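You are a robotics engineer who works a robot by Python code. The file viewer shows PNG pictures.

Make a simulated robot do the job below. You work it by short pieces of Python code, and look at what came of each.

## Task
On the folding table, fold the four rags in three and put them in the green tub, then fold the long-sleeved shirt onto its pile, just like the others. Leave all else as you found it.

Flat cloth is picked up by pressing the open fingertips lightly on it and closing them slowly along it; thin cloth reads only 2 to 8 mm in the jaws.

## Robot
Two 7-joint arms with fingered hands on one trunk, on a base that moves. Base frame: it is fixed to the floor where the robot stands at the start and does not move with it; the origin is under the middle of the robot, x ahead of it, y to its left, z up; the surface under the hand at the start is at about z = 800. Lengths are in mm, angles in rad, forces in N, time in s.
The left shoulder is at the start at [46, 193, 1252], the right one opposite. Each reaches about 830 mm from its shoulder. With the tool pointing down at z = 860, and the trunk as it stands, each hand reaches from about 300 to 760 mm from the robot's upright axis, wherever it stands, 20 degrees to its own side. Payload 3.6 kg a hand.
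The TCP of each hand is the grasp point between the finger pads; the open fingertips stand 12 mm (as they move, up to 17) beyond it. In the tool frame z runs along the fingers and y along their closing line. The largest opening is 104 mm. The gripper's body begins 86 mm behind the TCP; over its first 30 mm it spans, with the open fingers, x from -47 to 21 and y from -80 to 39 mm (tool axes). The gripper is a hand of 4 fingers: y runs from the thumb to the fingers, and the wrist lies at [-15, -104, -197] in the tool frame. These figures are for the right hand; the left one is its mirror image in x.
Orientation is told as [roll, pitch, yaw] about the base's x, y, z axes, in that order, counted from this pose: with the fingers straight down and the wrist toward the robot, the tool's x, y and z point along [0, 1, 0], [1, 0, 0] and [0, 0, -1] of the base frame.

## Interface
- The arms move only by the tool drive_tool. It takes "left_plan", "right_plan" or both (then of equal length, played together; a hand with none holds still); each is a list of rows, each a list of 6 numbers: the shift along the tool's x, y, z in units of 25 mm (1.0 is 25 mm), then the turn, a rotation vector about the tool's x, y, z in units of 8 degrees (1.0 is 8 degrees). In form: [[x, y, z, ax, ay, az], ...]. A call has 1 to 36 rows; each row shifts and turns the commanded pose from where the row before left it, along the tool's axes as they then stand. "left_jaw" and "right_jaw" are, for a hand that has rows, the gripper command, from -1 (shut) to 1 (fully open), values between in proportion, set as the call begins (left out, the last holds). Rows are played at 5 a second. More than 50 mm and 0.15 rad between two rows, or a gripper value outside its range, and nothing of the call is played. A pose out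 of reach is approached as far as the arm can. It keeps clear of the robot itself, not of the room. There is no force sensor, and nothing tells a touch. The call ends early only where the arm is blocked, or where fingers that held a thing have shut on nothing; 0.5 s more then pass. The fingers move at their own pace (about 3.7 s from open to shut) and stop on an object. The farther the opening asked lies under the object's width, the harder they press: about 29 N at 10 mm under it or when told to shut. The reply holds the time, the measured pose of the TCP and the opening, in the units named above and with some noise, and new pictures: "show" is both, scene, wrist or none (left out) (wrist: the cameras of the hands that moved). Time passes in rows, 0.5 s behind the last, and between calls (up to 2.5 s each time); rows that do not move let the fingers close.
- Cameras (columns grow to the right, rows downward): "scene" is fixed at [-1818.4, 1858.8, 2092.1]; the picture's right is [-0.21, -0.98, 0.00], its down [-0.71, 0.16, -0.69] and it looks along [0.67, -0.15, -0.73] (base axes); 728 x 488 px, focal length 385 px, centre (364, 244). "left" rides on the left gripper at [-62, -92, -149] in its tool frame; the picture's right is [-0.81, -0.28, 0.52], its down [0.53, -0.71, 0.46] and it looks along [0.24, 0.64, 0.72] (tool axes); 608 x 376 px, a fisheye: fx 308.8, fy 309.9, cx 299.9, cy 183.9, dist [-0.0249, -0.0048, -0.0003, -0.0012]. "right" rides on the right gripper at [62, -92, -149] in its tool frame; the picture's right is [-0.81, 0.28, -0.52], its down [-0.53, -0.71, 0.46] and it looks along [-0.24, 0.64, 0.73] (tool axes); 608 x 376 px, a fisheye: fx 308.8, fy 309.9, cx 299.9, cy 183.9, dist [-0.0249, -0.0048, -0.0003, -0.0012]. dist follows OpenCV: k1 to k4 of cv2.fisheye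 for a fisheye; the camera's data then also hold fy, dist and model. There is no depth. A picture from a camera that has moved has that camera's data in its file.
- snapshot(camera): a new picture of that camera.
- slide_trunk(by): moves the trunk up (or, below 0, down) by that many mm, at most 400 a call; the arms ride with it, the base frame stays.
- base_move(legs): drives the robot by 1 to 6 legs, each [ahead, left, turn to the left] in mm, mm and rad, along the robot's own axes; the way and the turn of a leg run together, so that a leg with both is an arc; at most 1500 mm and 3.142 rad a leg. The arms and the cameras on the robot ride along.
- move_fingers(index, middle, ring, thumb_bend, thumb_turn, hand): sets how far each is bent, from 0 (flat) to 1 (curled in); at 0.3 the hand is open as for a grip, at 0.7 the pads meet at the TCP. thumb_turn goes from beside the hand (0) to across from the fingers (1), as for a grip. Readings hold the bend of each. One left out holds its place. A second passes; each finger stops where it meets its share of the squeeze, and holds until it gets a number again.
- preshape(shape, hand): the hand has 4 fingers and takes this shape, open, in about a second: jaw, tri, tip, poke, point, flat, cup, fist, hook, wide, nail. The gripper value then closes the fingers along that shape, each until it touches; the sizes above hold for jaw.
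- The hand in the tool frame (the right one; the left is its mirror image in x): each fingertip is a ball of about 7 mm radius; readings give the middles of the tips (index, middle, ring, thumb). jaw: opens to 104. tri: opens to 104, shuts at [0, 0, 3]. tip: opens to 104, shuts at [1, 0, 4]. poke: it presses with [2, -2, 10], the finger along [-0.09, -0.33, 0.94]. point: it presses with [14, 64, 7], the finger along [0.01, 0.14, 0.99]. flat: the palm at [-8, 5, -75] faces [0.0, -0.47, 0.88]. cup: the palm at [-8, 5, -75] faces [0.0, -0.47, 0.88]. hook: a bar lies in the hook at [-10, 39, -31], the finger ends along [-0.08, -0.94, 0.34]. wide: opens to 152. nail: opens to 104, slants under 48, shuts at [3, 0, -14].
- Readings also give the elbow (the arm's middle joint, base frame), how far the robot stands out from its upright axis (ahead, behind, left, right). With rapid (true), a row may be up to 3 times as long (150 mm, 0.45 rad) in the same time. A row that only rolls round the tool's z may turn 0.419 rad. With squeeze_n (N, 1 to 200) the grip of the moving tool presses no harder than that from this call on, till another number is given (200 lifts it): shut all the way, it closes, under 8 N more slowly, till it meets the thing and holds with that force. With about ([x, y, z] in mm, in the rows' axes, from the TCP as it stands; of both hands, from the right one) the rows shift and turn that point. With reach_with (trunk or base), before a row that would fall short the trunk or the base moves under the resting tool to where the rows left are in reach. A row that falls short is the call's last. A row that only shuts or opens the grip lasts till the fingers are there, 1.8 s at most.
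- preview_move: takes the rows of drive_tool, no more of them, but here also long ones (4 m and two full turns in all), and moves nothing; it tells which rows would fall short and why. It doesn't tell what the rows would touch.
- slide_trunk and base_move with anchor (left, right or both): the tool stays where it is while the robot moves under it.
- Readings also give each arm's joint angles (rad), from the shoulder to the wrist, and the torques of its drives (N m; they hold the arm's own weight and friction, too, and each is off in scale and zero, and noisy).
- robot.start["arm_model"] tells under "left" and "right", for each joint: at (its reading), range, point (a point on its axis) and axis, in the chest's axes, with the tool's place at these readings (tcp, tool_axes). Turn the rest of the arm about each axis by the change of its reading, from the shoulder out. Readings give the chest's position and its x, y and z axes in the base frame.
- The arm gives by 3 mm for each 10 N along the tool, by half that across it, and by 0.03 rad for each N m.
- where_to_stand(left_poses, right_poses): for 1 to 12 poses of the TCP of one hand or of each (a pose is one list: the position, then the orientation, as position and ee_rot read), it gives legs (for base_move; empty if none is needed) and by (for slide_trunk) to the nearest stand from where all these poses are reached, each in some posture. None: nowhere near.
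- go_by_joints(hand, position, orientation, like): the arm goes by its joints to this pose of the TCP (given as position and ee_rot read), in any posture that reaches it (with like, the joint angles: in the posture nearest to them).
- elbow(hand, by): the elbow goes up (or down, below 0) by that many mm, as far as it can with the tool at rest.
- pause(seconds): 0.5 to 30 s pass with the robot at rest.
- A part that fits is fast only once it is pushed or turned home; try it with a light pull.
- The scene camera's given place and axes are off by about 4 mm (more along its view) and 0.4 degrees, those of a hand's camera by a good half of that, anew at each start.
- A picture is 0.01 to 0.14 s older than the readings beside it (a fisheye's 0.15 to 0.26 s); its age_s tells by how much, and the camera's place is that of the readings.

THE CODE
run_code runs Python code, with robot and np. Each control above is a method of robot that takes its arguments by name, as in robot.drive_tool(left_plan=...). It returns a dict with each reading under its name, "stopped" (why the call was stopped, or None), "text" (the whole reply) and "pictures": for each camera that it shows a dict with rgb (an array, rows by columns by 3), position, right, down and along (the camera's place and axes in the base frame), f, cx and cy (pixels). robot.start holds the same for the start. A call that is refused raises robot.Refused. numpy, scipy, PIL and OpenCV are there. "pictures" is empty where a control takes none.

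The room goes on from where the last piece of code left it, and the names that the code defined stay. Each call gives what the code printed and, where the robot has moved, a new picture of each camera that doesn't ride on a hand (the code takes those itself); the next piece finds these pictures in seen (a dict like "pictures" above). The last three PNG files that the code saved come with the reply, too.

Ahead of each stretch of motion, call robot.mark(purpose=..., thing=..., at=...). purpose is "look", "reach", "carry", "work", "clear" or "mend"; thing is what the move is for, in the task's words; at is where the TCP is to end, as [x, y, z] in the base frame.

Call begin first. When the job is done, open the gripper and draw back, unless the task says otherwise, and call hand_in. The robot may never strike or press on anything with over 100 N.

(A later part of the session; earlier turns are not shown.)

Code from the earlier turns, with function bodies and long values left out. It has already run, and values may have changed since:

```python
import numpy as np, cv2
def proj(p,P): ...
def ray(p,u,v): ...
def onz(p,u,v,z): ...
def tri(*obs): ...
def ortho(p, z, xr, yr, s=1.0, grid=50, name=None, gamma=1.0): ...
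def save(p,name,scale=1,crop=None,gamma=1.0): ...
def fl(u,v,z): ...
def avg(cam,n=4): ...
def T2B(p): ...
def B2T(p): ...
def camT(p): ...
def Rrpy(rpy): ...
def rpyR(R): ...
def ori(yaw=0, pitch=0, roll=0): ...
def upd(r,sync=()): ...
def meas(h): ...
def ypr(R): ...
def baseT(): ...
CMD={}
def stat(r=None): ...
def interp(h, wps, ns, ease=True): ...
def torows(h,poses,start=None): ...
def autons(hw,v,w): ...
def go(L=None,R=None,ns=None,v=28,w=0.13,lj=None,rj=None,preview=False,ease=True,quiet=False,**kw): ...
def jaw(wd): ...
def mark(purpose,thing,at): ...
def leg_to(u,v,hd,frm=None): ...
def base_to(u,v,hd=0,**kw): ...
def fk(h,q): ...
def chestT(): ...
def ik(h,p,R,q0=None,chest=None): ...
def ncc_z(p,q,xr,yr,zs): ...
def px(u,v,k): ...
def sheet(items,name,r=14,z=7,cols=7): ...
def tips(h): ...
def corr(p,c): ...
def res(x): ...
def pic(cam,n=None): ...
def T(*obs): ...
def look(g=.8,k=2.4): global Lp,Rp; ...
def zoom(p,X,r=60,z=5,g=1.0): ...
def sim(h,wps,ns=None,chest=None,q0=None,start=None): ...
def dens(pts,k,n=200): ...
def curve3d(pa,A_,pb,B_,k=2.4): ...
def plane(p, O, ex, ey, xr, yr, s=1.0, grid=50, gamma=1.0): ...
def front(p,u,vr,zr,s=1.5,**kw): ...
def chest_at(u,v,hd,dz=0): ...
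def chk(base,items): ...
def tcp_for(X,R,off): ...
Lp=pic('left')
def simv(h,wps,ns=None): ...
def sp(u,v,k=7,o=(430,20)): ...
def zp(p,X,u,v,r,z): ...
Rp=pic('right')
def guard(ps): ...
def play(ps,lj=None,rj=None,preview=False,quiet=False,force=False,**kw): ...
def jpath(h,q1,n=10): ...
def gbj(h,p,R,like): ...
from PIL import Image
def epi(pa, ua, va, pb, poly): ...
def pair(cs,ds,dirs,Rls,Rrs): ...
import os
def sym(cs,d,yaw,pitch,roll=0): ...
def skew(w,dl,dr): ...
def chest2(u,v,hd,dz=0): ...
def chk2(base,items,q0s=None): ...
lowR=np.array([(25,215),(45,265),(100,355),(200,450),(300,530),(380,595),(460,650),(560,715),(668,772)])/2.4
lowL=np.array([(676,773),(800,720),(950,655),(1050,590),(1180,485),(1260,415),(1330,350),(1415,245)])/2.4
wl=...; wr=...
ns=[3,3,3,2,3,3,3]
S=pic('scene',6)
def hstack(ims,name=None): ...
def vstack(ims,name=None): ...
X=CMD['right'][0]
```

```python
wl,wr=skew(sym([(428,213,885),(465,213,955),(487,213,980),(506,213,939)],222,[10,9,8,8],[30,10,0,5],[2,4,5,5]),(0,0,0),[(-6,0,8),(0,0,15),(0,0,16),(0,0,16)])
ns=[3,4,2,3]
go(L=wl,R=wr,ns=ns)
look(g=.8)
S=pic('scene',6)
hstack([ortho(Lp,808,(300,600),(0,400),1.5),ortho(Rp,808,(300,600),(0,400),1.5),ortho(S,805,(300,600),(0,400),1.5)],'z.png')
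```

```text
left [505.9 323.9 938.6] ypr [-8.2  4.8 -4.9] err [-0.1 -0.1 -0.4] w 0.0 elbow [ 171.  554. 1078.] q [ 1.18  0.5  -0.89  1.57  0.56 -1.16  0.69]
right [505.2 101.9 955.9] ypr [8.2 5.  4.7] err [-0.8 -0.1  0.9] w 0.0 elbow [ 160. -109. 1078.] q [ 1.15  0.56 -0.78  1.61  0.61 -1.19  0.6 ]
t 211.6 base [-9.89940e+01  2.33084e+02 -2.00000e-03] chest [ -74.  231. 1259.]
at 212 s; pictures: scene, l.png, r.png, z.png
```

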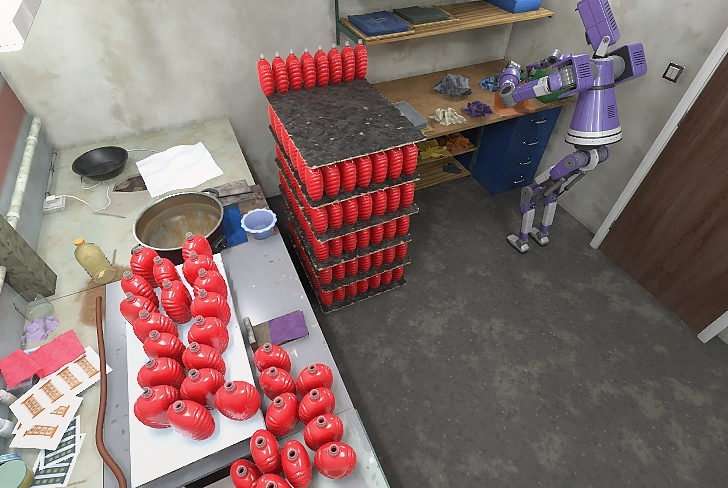

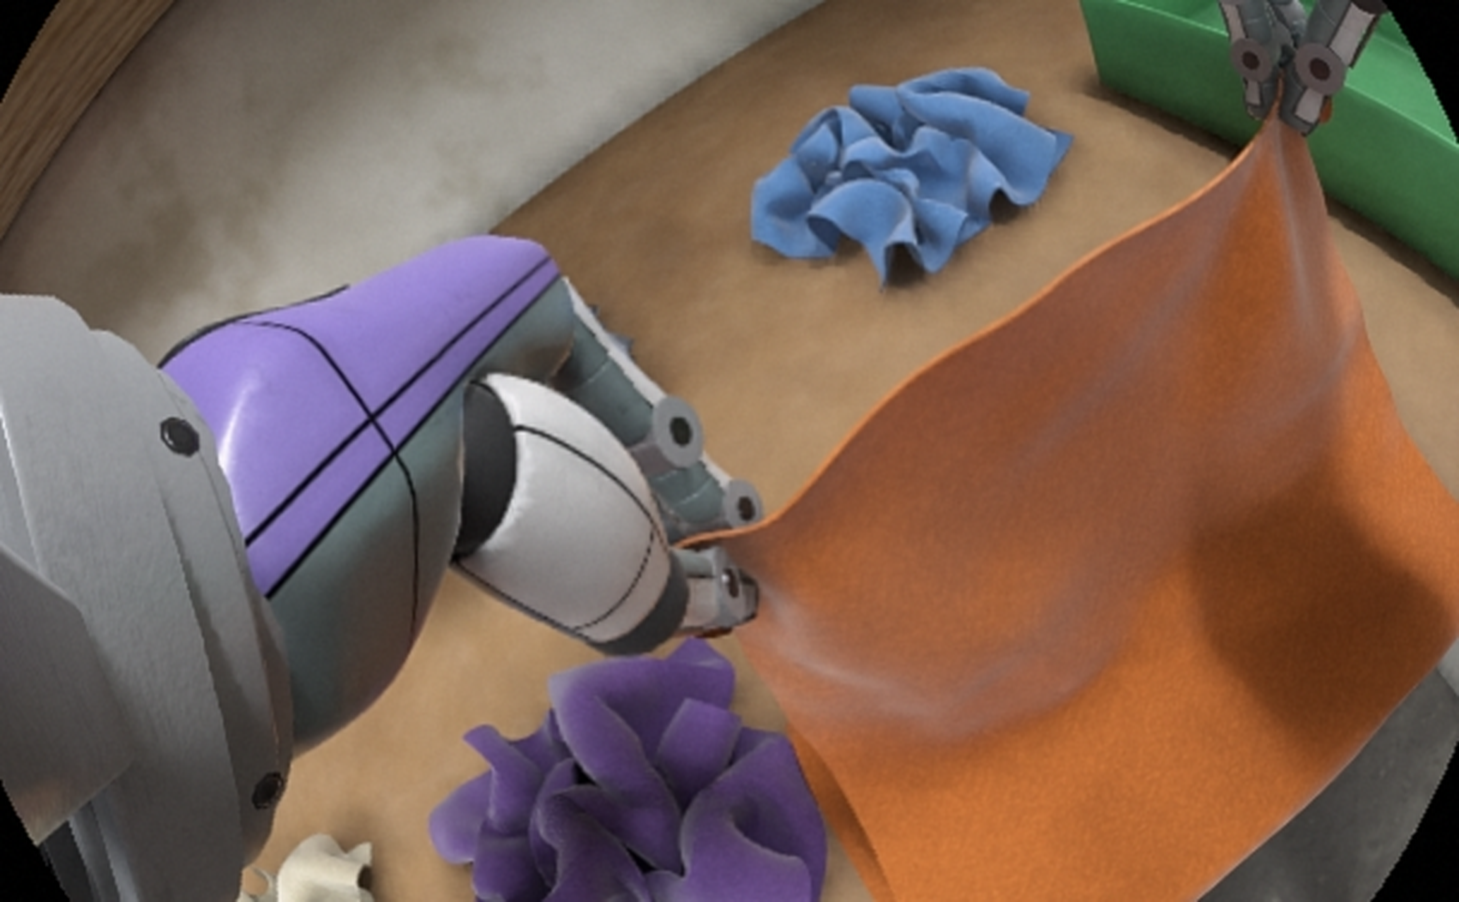

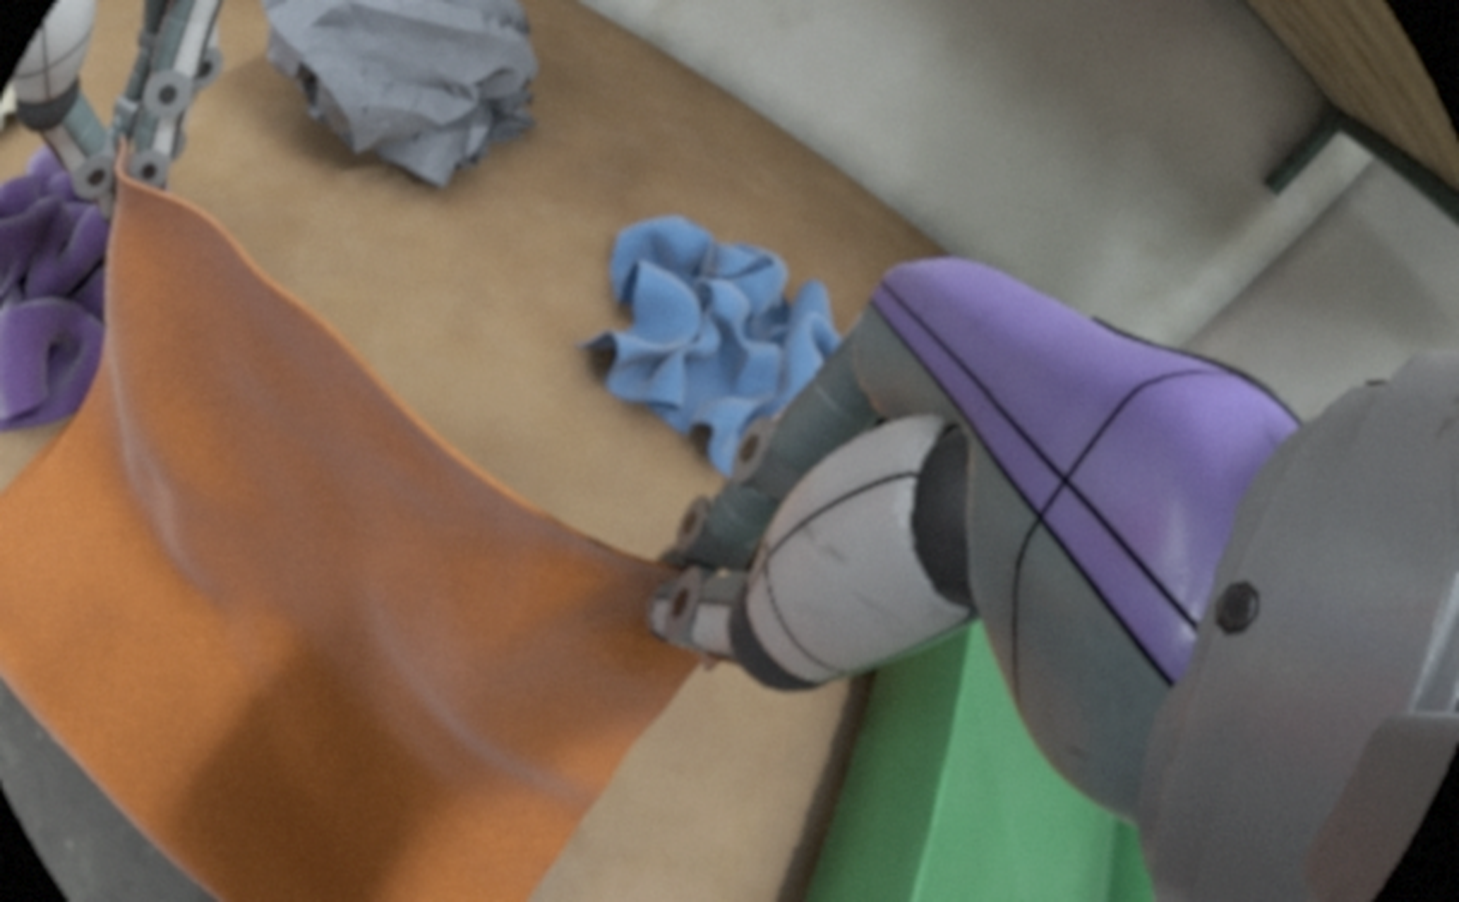

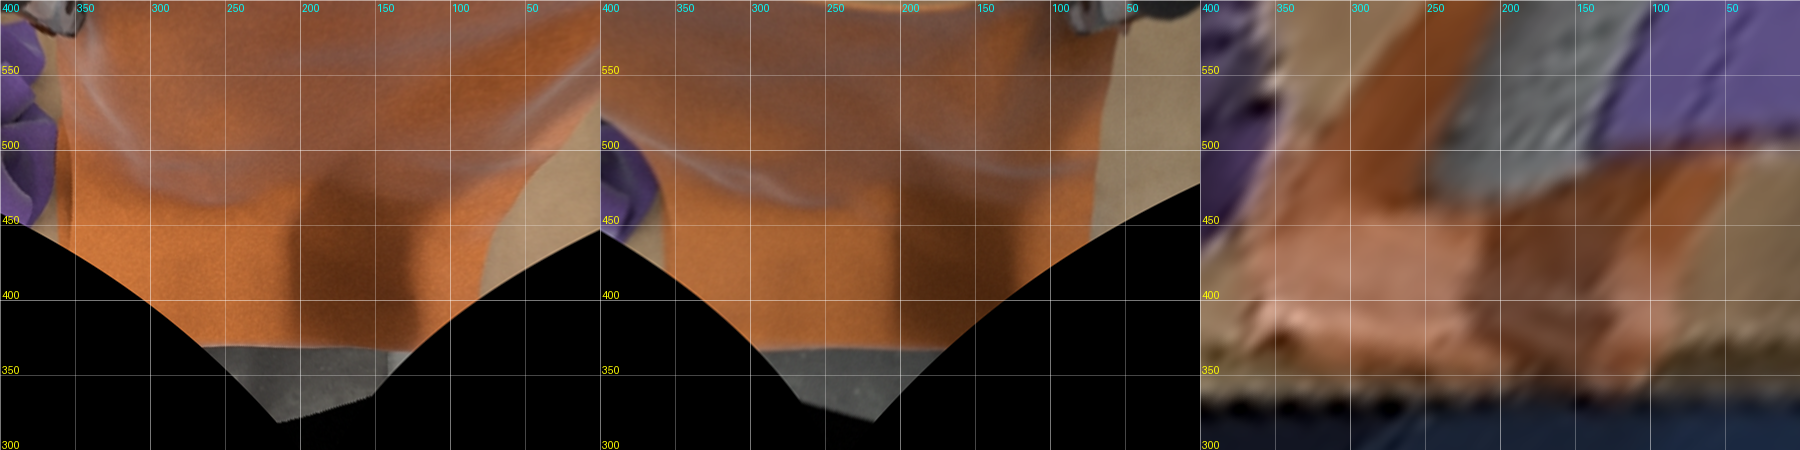

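```python
go(L=[((503,323,945),None),((503,323,936),None)],R=[((503,103,992),None),((505,103,962),None)],ns=[3,3])
look(g=.8)
S=pic('scene',6)
hstack([ortho(Lp,808,(300,600),(0,400),1.5),ortho(Rp,808,(300,600),(0,400),1.5),ortho(S,805,(300,600),(0,400),1.5)],'z.png')
os.remove('l.png'); os.remove('r.png')
hstack([zoom(S,np.array([400,220,805.]),24,16,.9)],'z2.png')
```

```text
left [504.  322.8 935.4] ypr [-8.1  4.9 -4.9] err [ 1.  -0.2 -0.6] w 0.0 elbow [ 170.  554. 1076.] q [ 1.18  0.5  -0.89  1.57  0.55 -1.15  0.7 ]
right [504.6 103.  962. ] ypr [8.2 4.9 4.7] err [-0.4  0.  -0. ] w 0.0 elbow [ 161. -109. 1079.] q [ 1.15  0.56 -0.77  1.62  0.61 -1.21  0.6 ]
t 214.1 base [-9.89940e+01  2.33084e+02 -2.00000e-03] chest [ -73.  231. 1259.]
at 215 s; pictures: scene, z.png, z2.png
```

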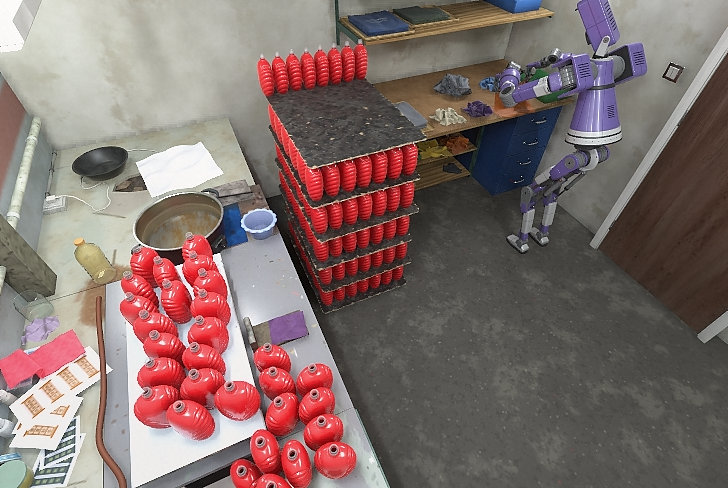

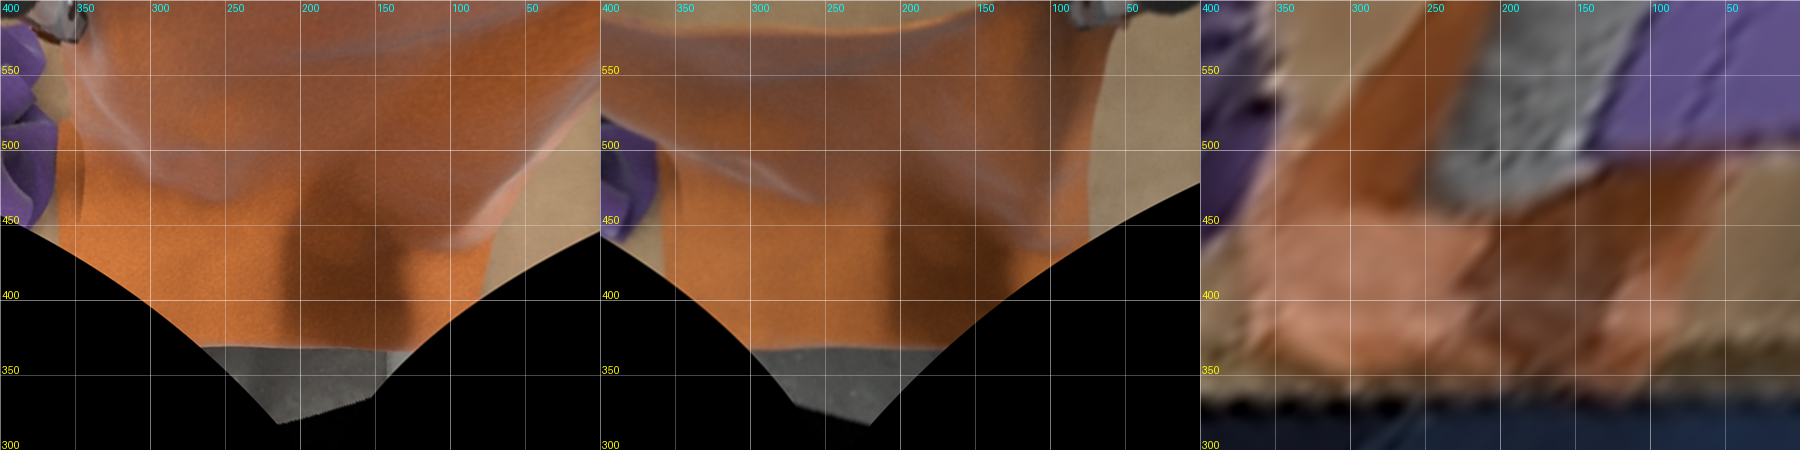

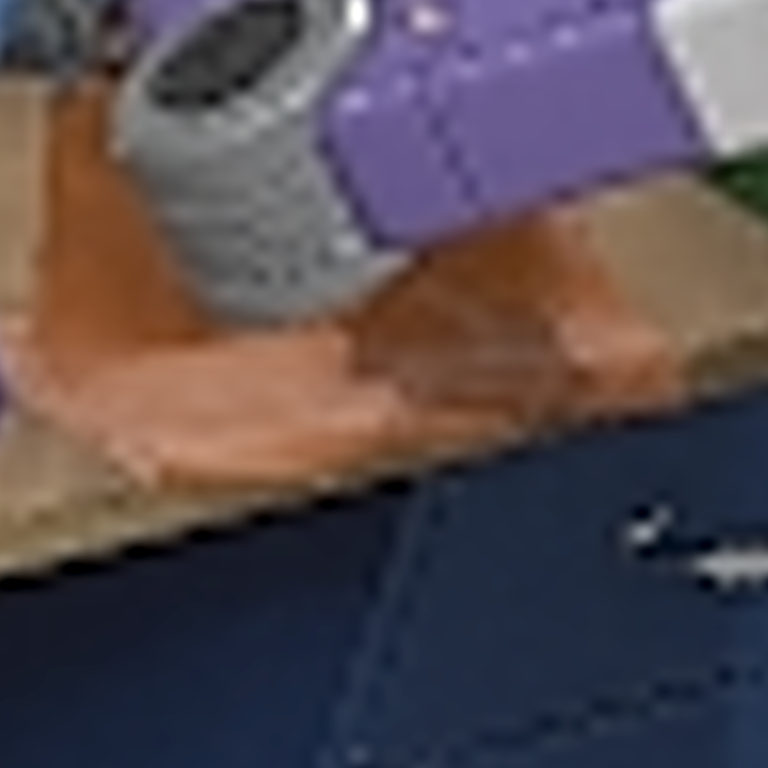

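```python
wl,wr=skew(sym([(487,214,910),(452,214,881),(414,214,849),(386,214,829)],221,[8,9,10,10],[12,28,40,48],[5,4,2,0]),(0,0,0),[(0,0,20),(-4,0,15),(-10,0,8),(-16,0,0)])
mark('work','orange rag',(386,214,829))
go(L=wl,R=wr,ns=[2,3,3,3],quiet=True)
def thumb_tcp(P,R,w): return tcp_for(P,R,(0,-(8+w/2),2.5))
Rl,Rr=ori(-10,54,0),ori(10,54,0)
# let go: thumbs stay level while the fingers lift
go(L=[(thumb_tcp((376,324,822),Rl,24),Rl),(thumb_tcp((346,320,820),Rl,50),Rl)],R=[(thumb_tcp((364,104,822),Rr,24),Rr),(thumb_tcp((342,114,820),Rr,50),Rr)],ns=[5,4],lj=jaw(50),rj=jaw(50),ease=False,quiet=True)
Rl,Rr=ori(-12,60,0),ori(12,60,0)
mark('reach','orange rag',(385,220,795))
go(L=[(thumb_tcp((343,312,785),Rl,50),Rl),(thumb_tcp((352,308,768),Rl,50),Rl)],R=[(thumb_tcp((343,128,785),Rr,50),Rr),(thumb_tcp((352,132,768),Rr,50),Rr)],ns=[3,2])
look(g=.7)
S=pic('scene',6)
vstack([hstack([front(Lp,368,(40,400),(740,860),2.5),front(Rp,368,(40,400),(740,860),2.5)]),hstack([ortho(S,808,(300,600),(0,400),2),zoom(S,np.array([430,220,805.]),24,12.5,.9)])],'z.png')
print(tips('right').round(),tips('left').round())
```

```text
left [366.9 305.1 797.5] ypr [-12.5  60.3   0.4] err [ 0.9  0.1 -0.3] w 48.9 elbow [-38. 524. 956.] q [ 0.32  0.39 -0.81  1.4  -2.08 -0.76  2.45]
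right [365.7 134.3 798.6] ypr [12.7 60.  -0.7] err [-0.4 -0.7  0.8] w 48.6 elbow [-75. -39. 949.] q [ 0.18  0.3  -0.51  1.43  0.68  0.6  -0.45]
t 223.6 base [-9.89740e+01  2.33182e+02 -2.00000e-03] chest [ -74.  231. 1259.]
[[383. 145. 824.]
 [387. 128. 824.]
 [388. 111. 827.]
 [352. 132. 768.]] [[384. 295. 825.]
 [389. 312. 824.]
 [388. 329. 825.]
 [354. 308. 767.]]
at 224 s; pictures: scene, l.png, r.png, z.png
```

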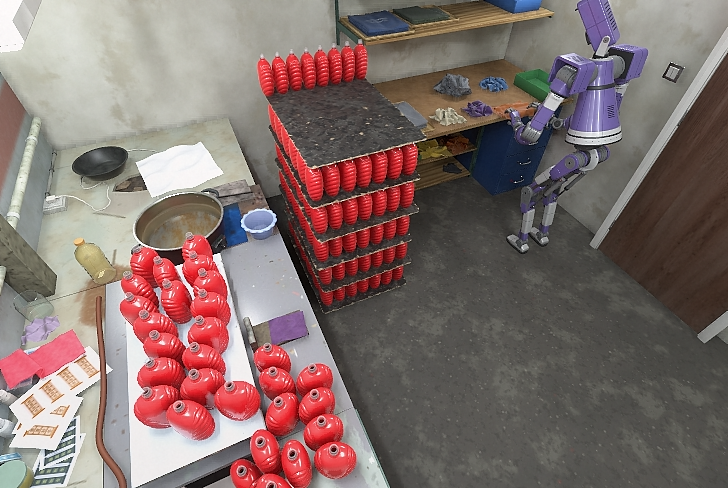

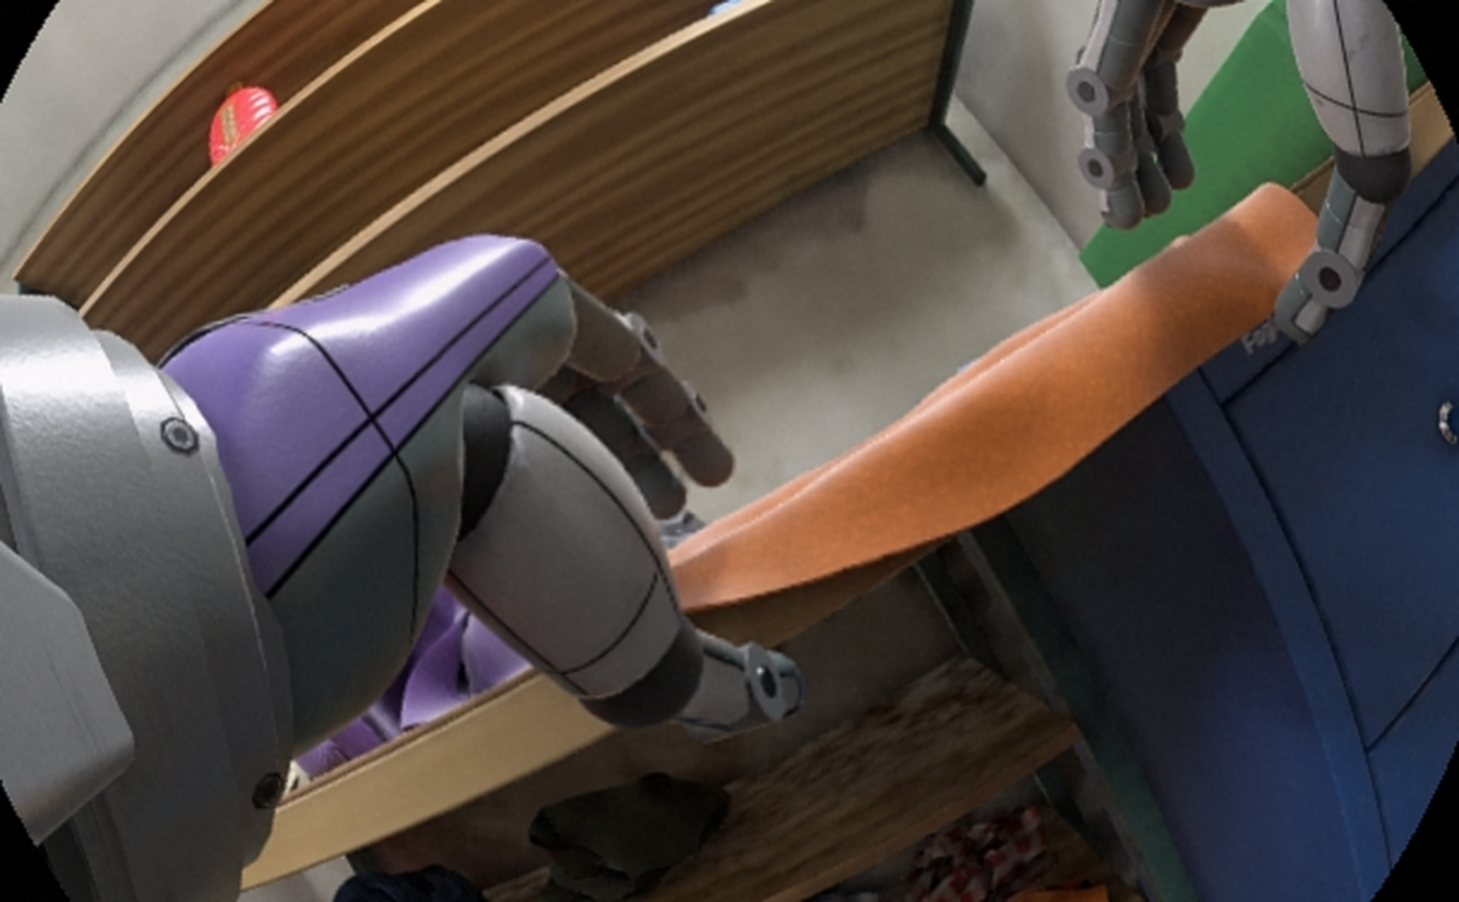

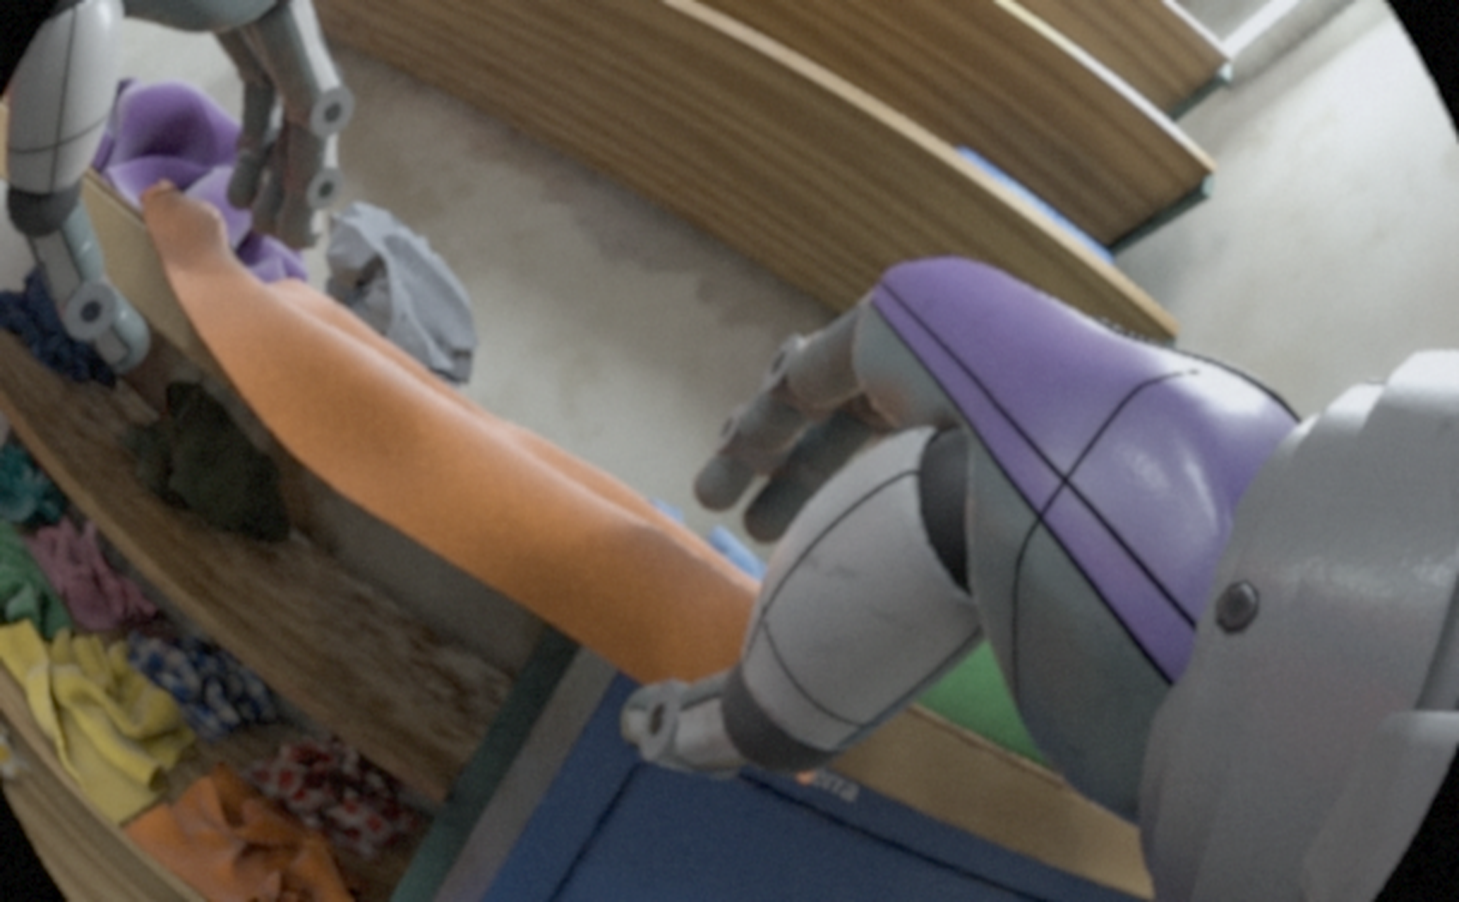

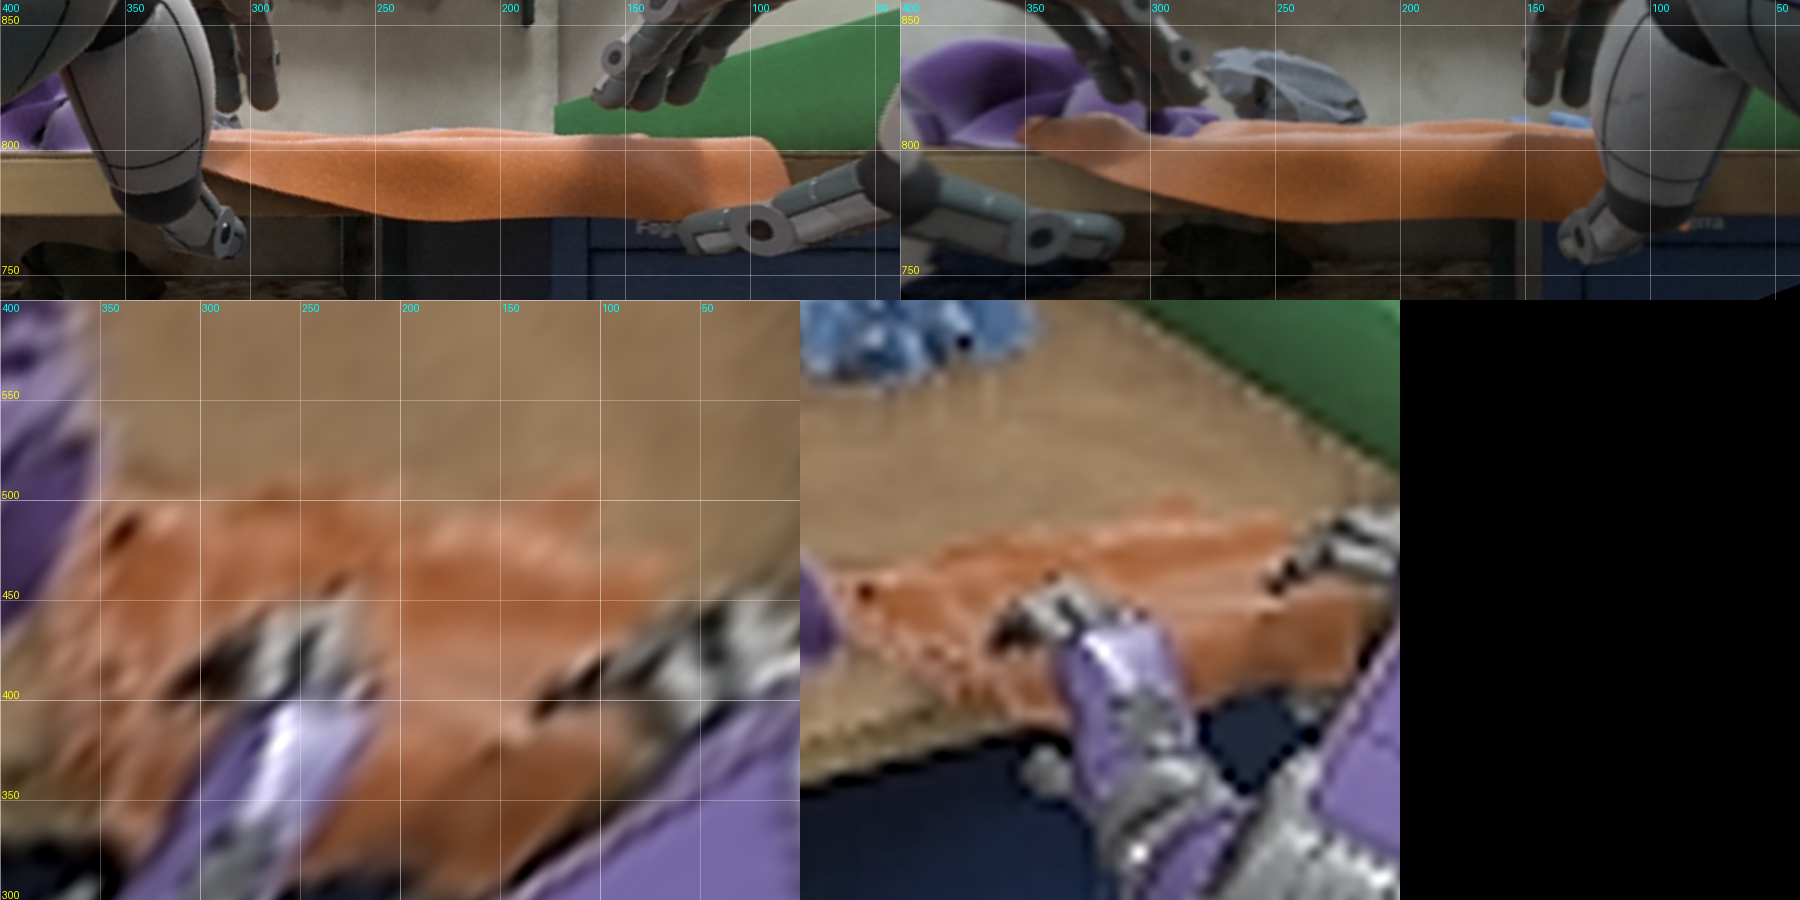

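```python
def both(path,ws,Rl,Rr,vl,vr):
    return [(thumb_tcp((u,vl,z),Rl,w),Rl) for (u,z),w in zip(path,ws)],[(thumb_tcp((u,vr,z),Rr,w),Rr) for (u,z),w in zip(path,ws)]
wl,wr=both([(360,763),(377,763)],[49,49],Rl,Rr,305,135)
go(L=wl,R=wr,ns=[1,2],quiet=True)
wl,wr=both([(372,773),(369,785),(370,798),(373,806),(376,809),(376,809)],[40,29,18,8,2,2],Rl,Rr,305,135)
go(L=wl,R=wr,ns=[2,2,2,2,1,2],lj=-1,rj=-1,squeeze_n=15,ease=False)
look(g=.7)
print(tips('right').round(),tips('left').round())
```

```text
left [379.3 304.  817.6] ypr [-12.5  60.2   0.4] err [ 1.1 -0.5 -0.4] w 2.7 elbow [-39. 524. 956.] q [ 0.31  0.39 -0.76  1.47 -2.05 -0.69  2.4 ]
right [377.3 134.4 819.2] ypr [12.7 59.9 -0.7] err [-1.  -1.   1.2] w 0.0 elbow [-76. -38. 949.] q [ 0.18  0.29 -0.47  1.5   0.7   0.52 -0.48]
t 227.3 base [-9.89740e+01  2.33182e+02 -2.00000e-03] chest [ -74.  231. 1259.]
[[383. 142. 823.]
 [387. 124. 821.]
 [384. 107. 819.]
 [378. 135. 809.]] [[380. 298. 815.]
 [382. 313. 816.]
 [386. 331. 816.]
 [373. 305. 803.]]
at 227 s; pictures: scene, l.png, r.png
```

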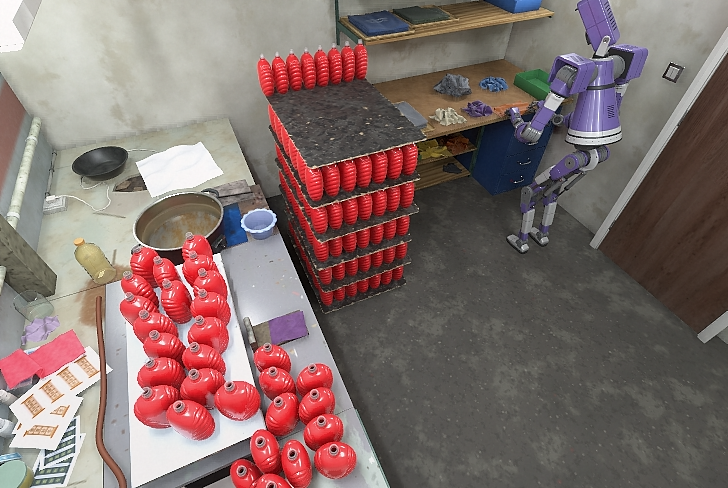

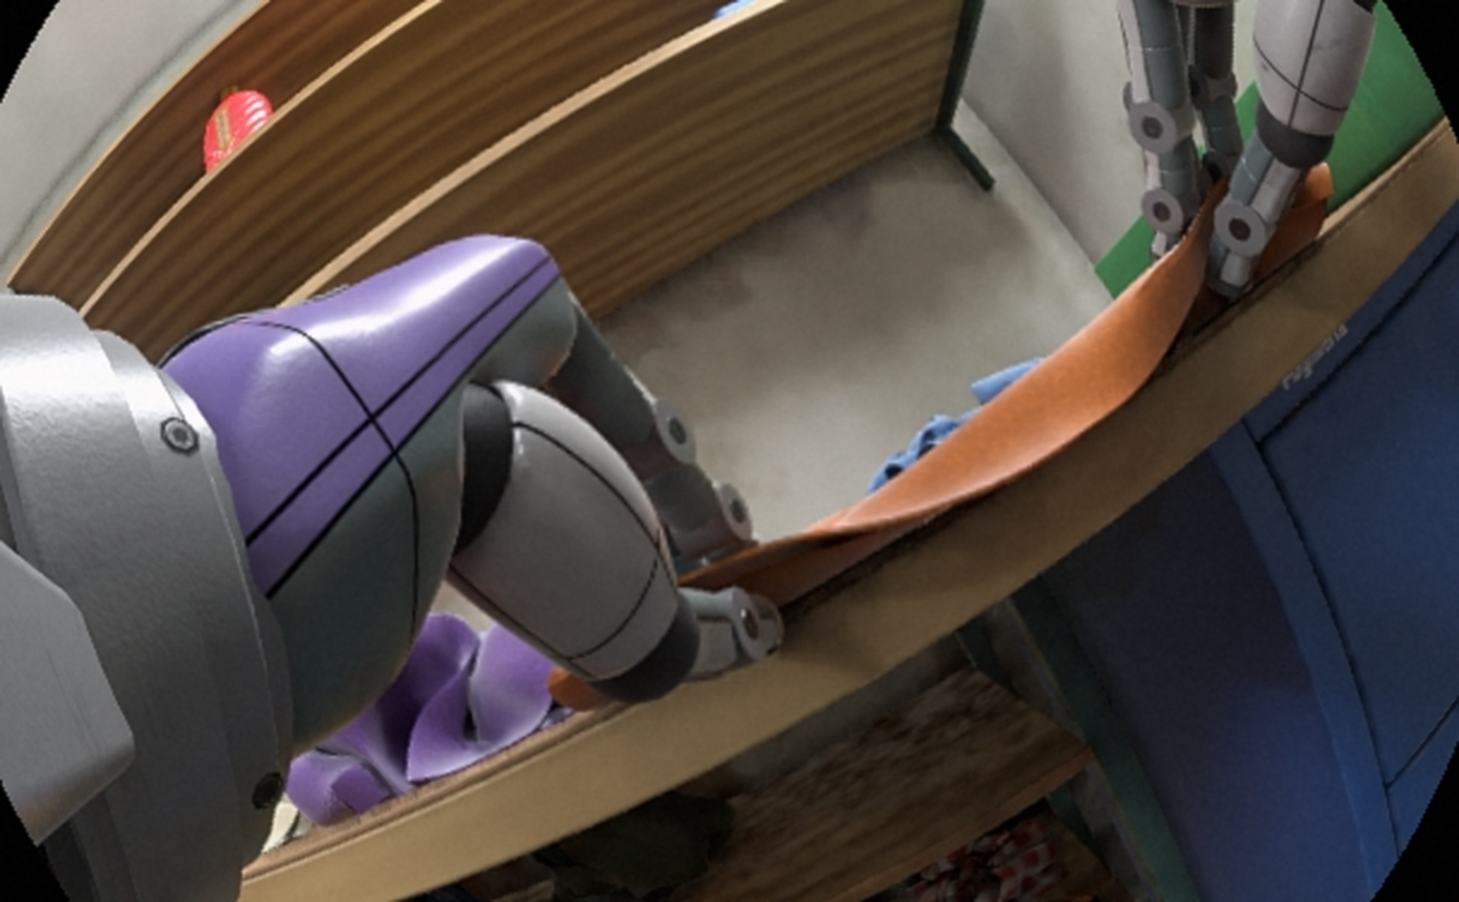

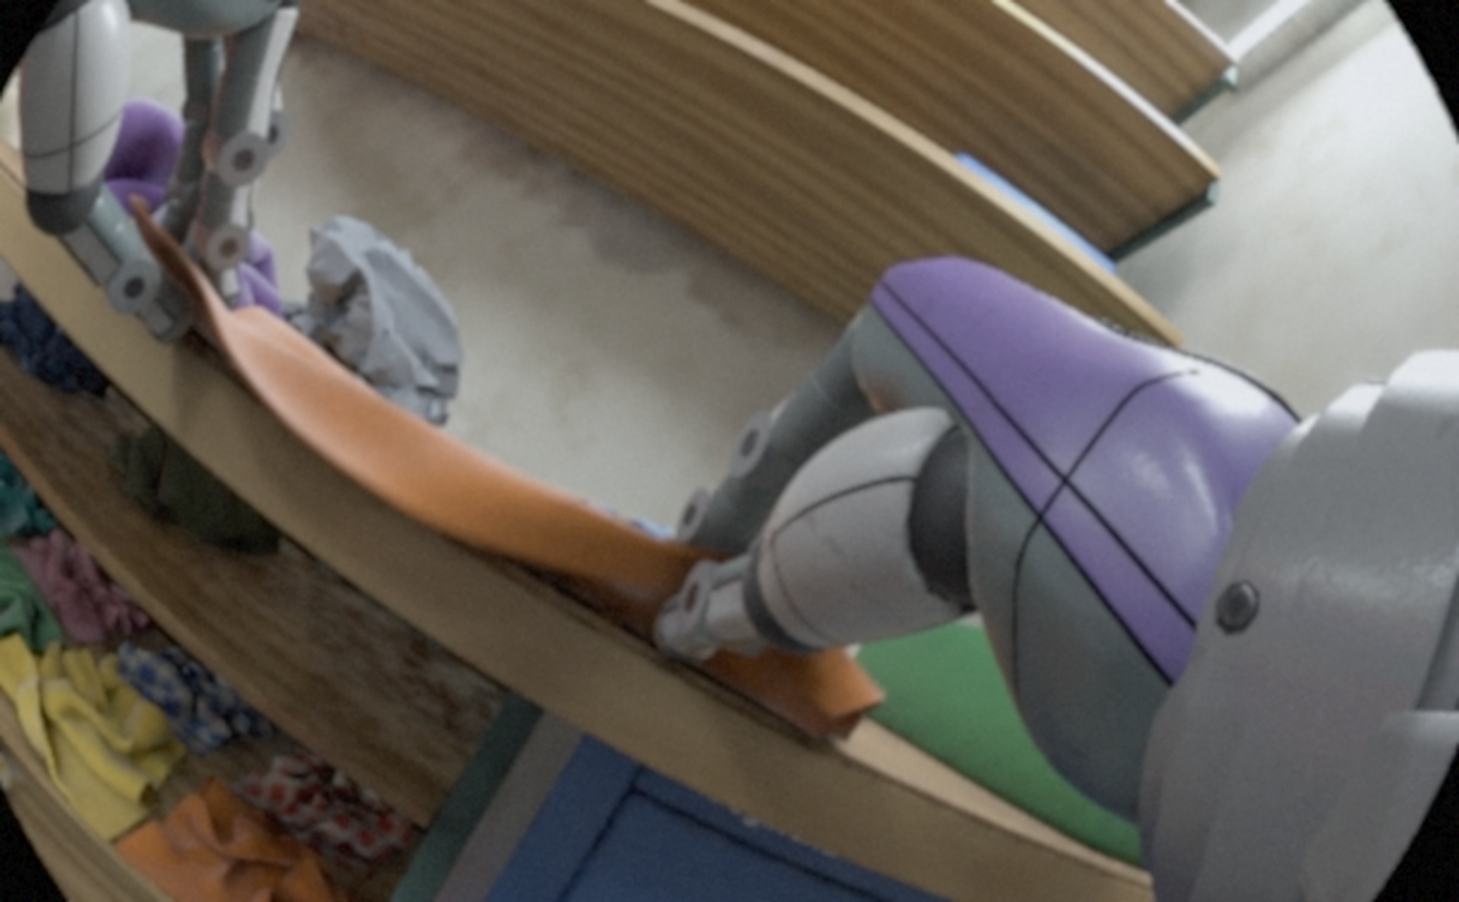

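```python
wl,wr=sym([(374,219.5,828),(385,219.5,872)],169,12,[58,45],0)
mark('carry','orange rag',(580,-140,830))
go(L=wl,R=wr,ns=[2,3])
look(g=.6)
S=pic('scene',6)
hstack([zoom(S,np.array([430,220,825.]),24,12.5,.9)],'z.png')
```

```text
left [385.6 304.  870.8] ypr [-12.   45.    0.3] err [ 0.6  0.  -1.2] w 0.0 elbow [-59. 525. 956.] q [ 0.24  0.38 -0.56  1.9  -0.91 -0.45  1.19]
right [384.6 134.6 872.9] ypr [12.5 44.9 -0.5] err [-0.4 -0.4  0.9] w 0.0 elbow [ -44. -107.  974.] q [ 0.29  0.54 -0.65  1.92  2.2   0.52 -1.77]
t 229.9 base [-9.89740e+01  2.33182e+02 -2.00000e-03] chest [ -73.  231. 1259.]
at 230 s; pictures: scene, l.png, r.png, z.png
```

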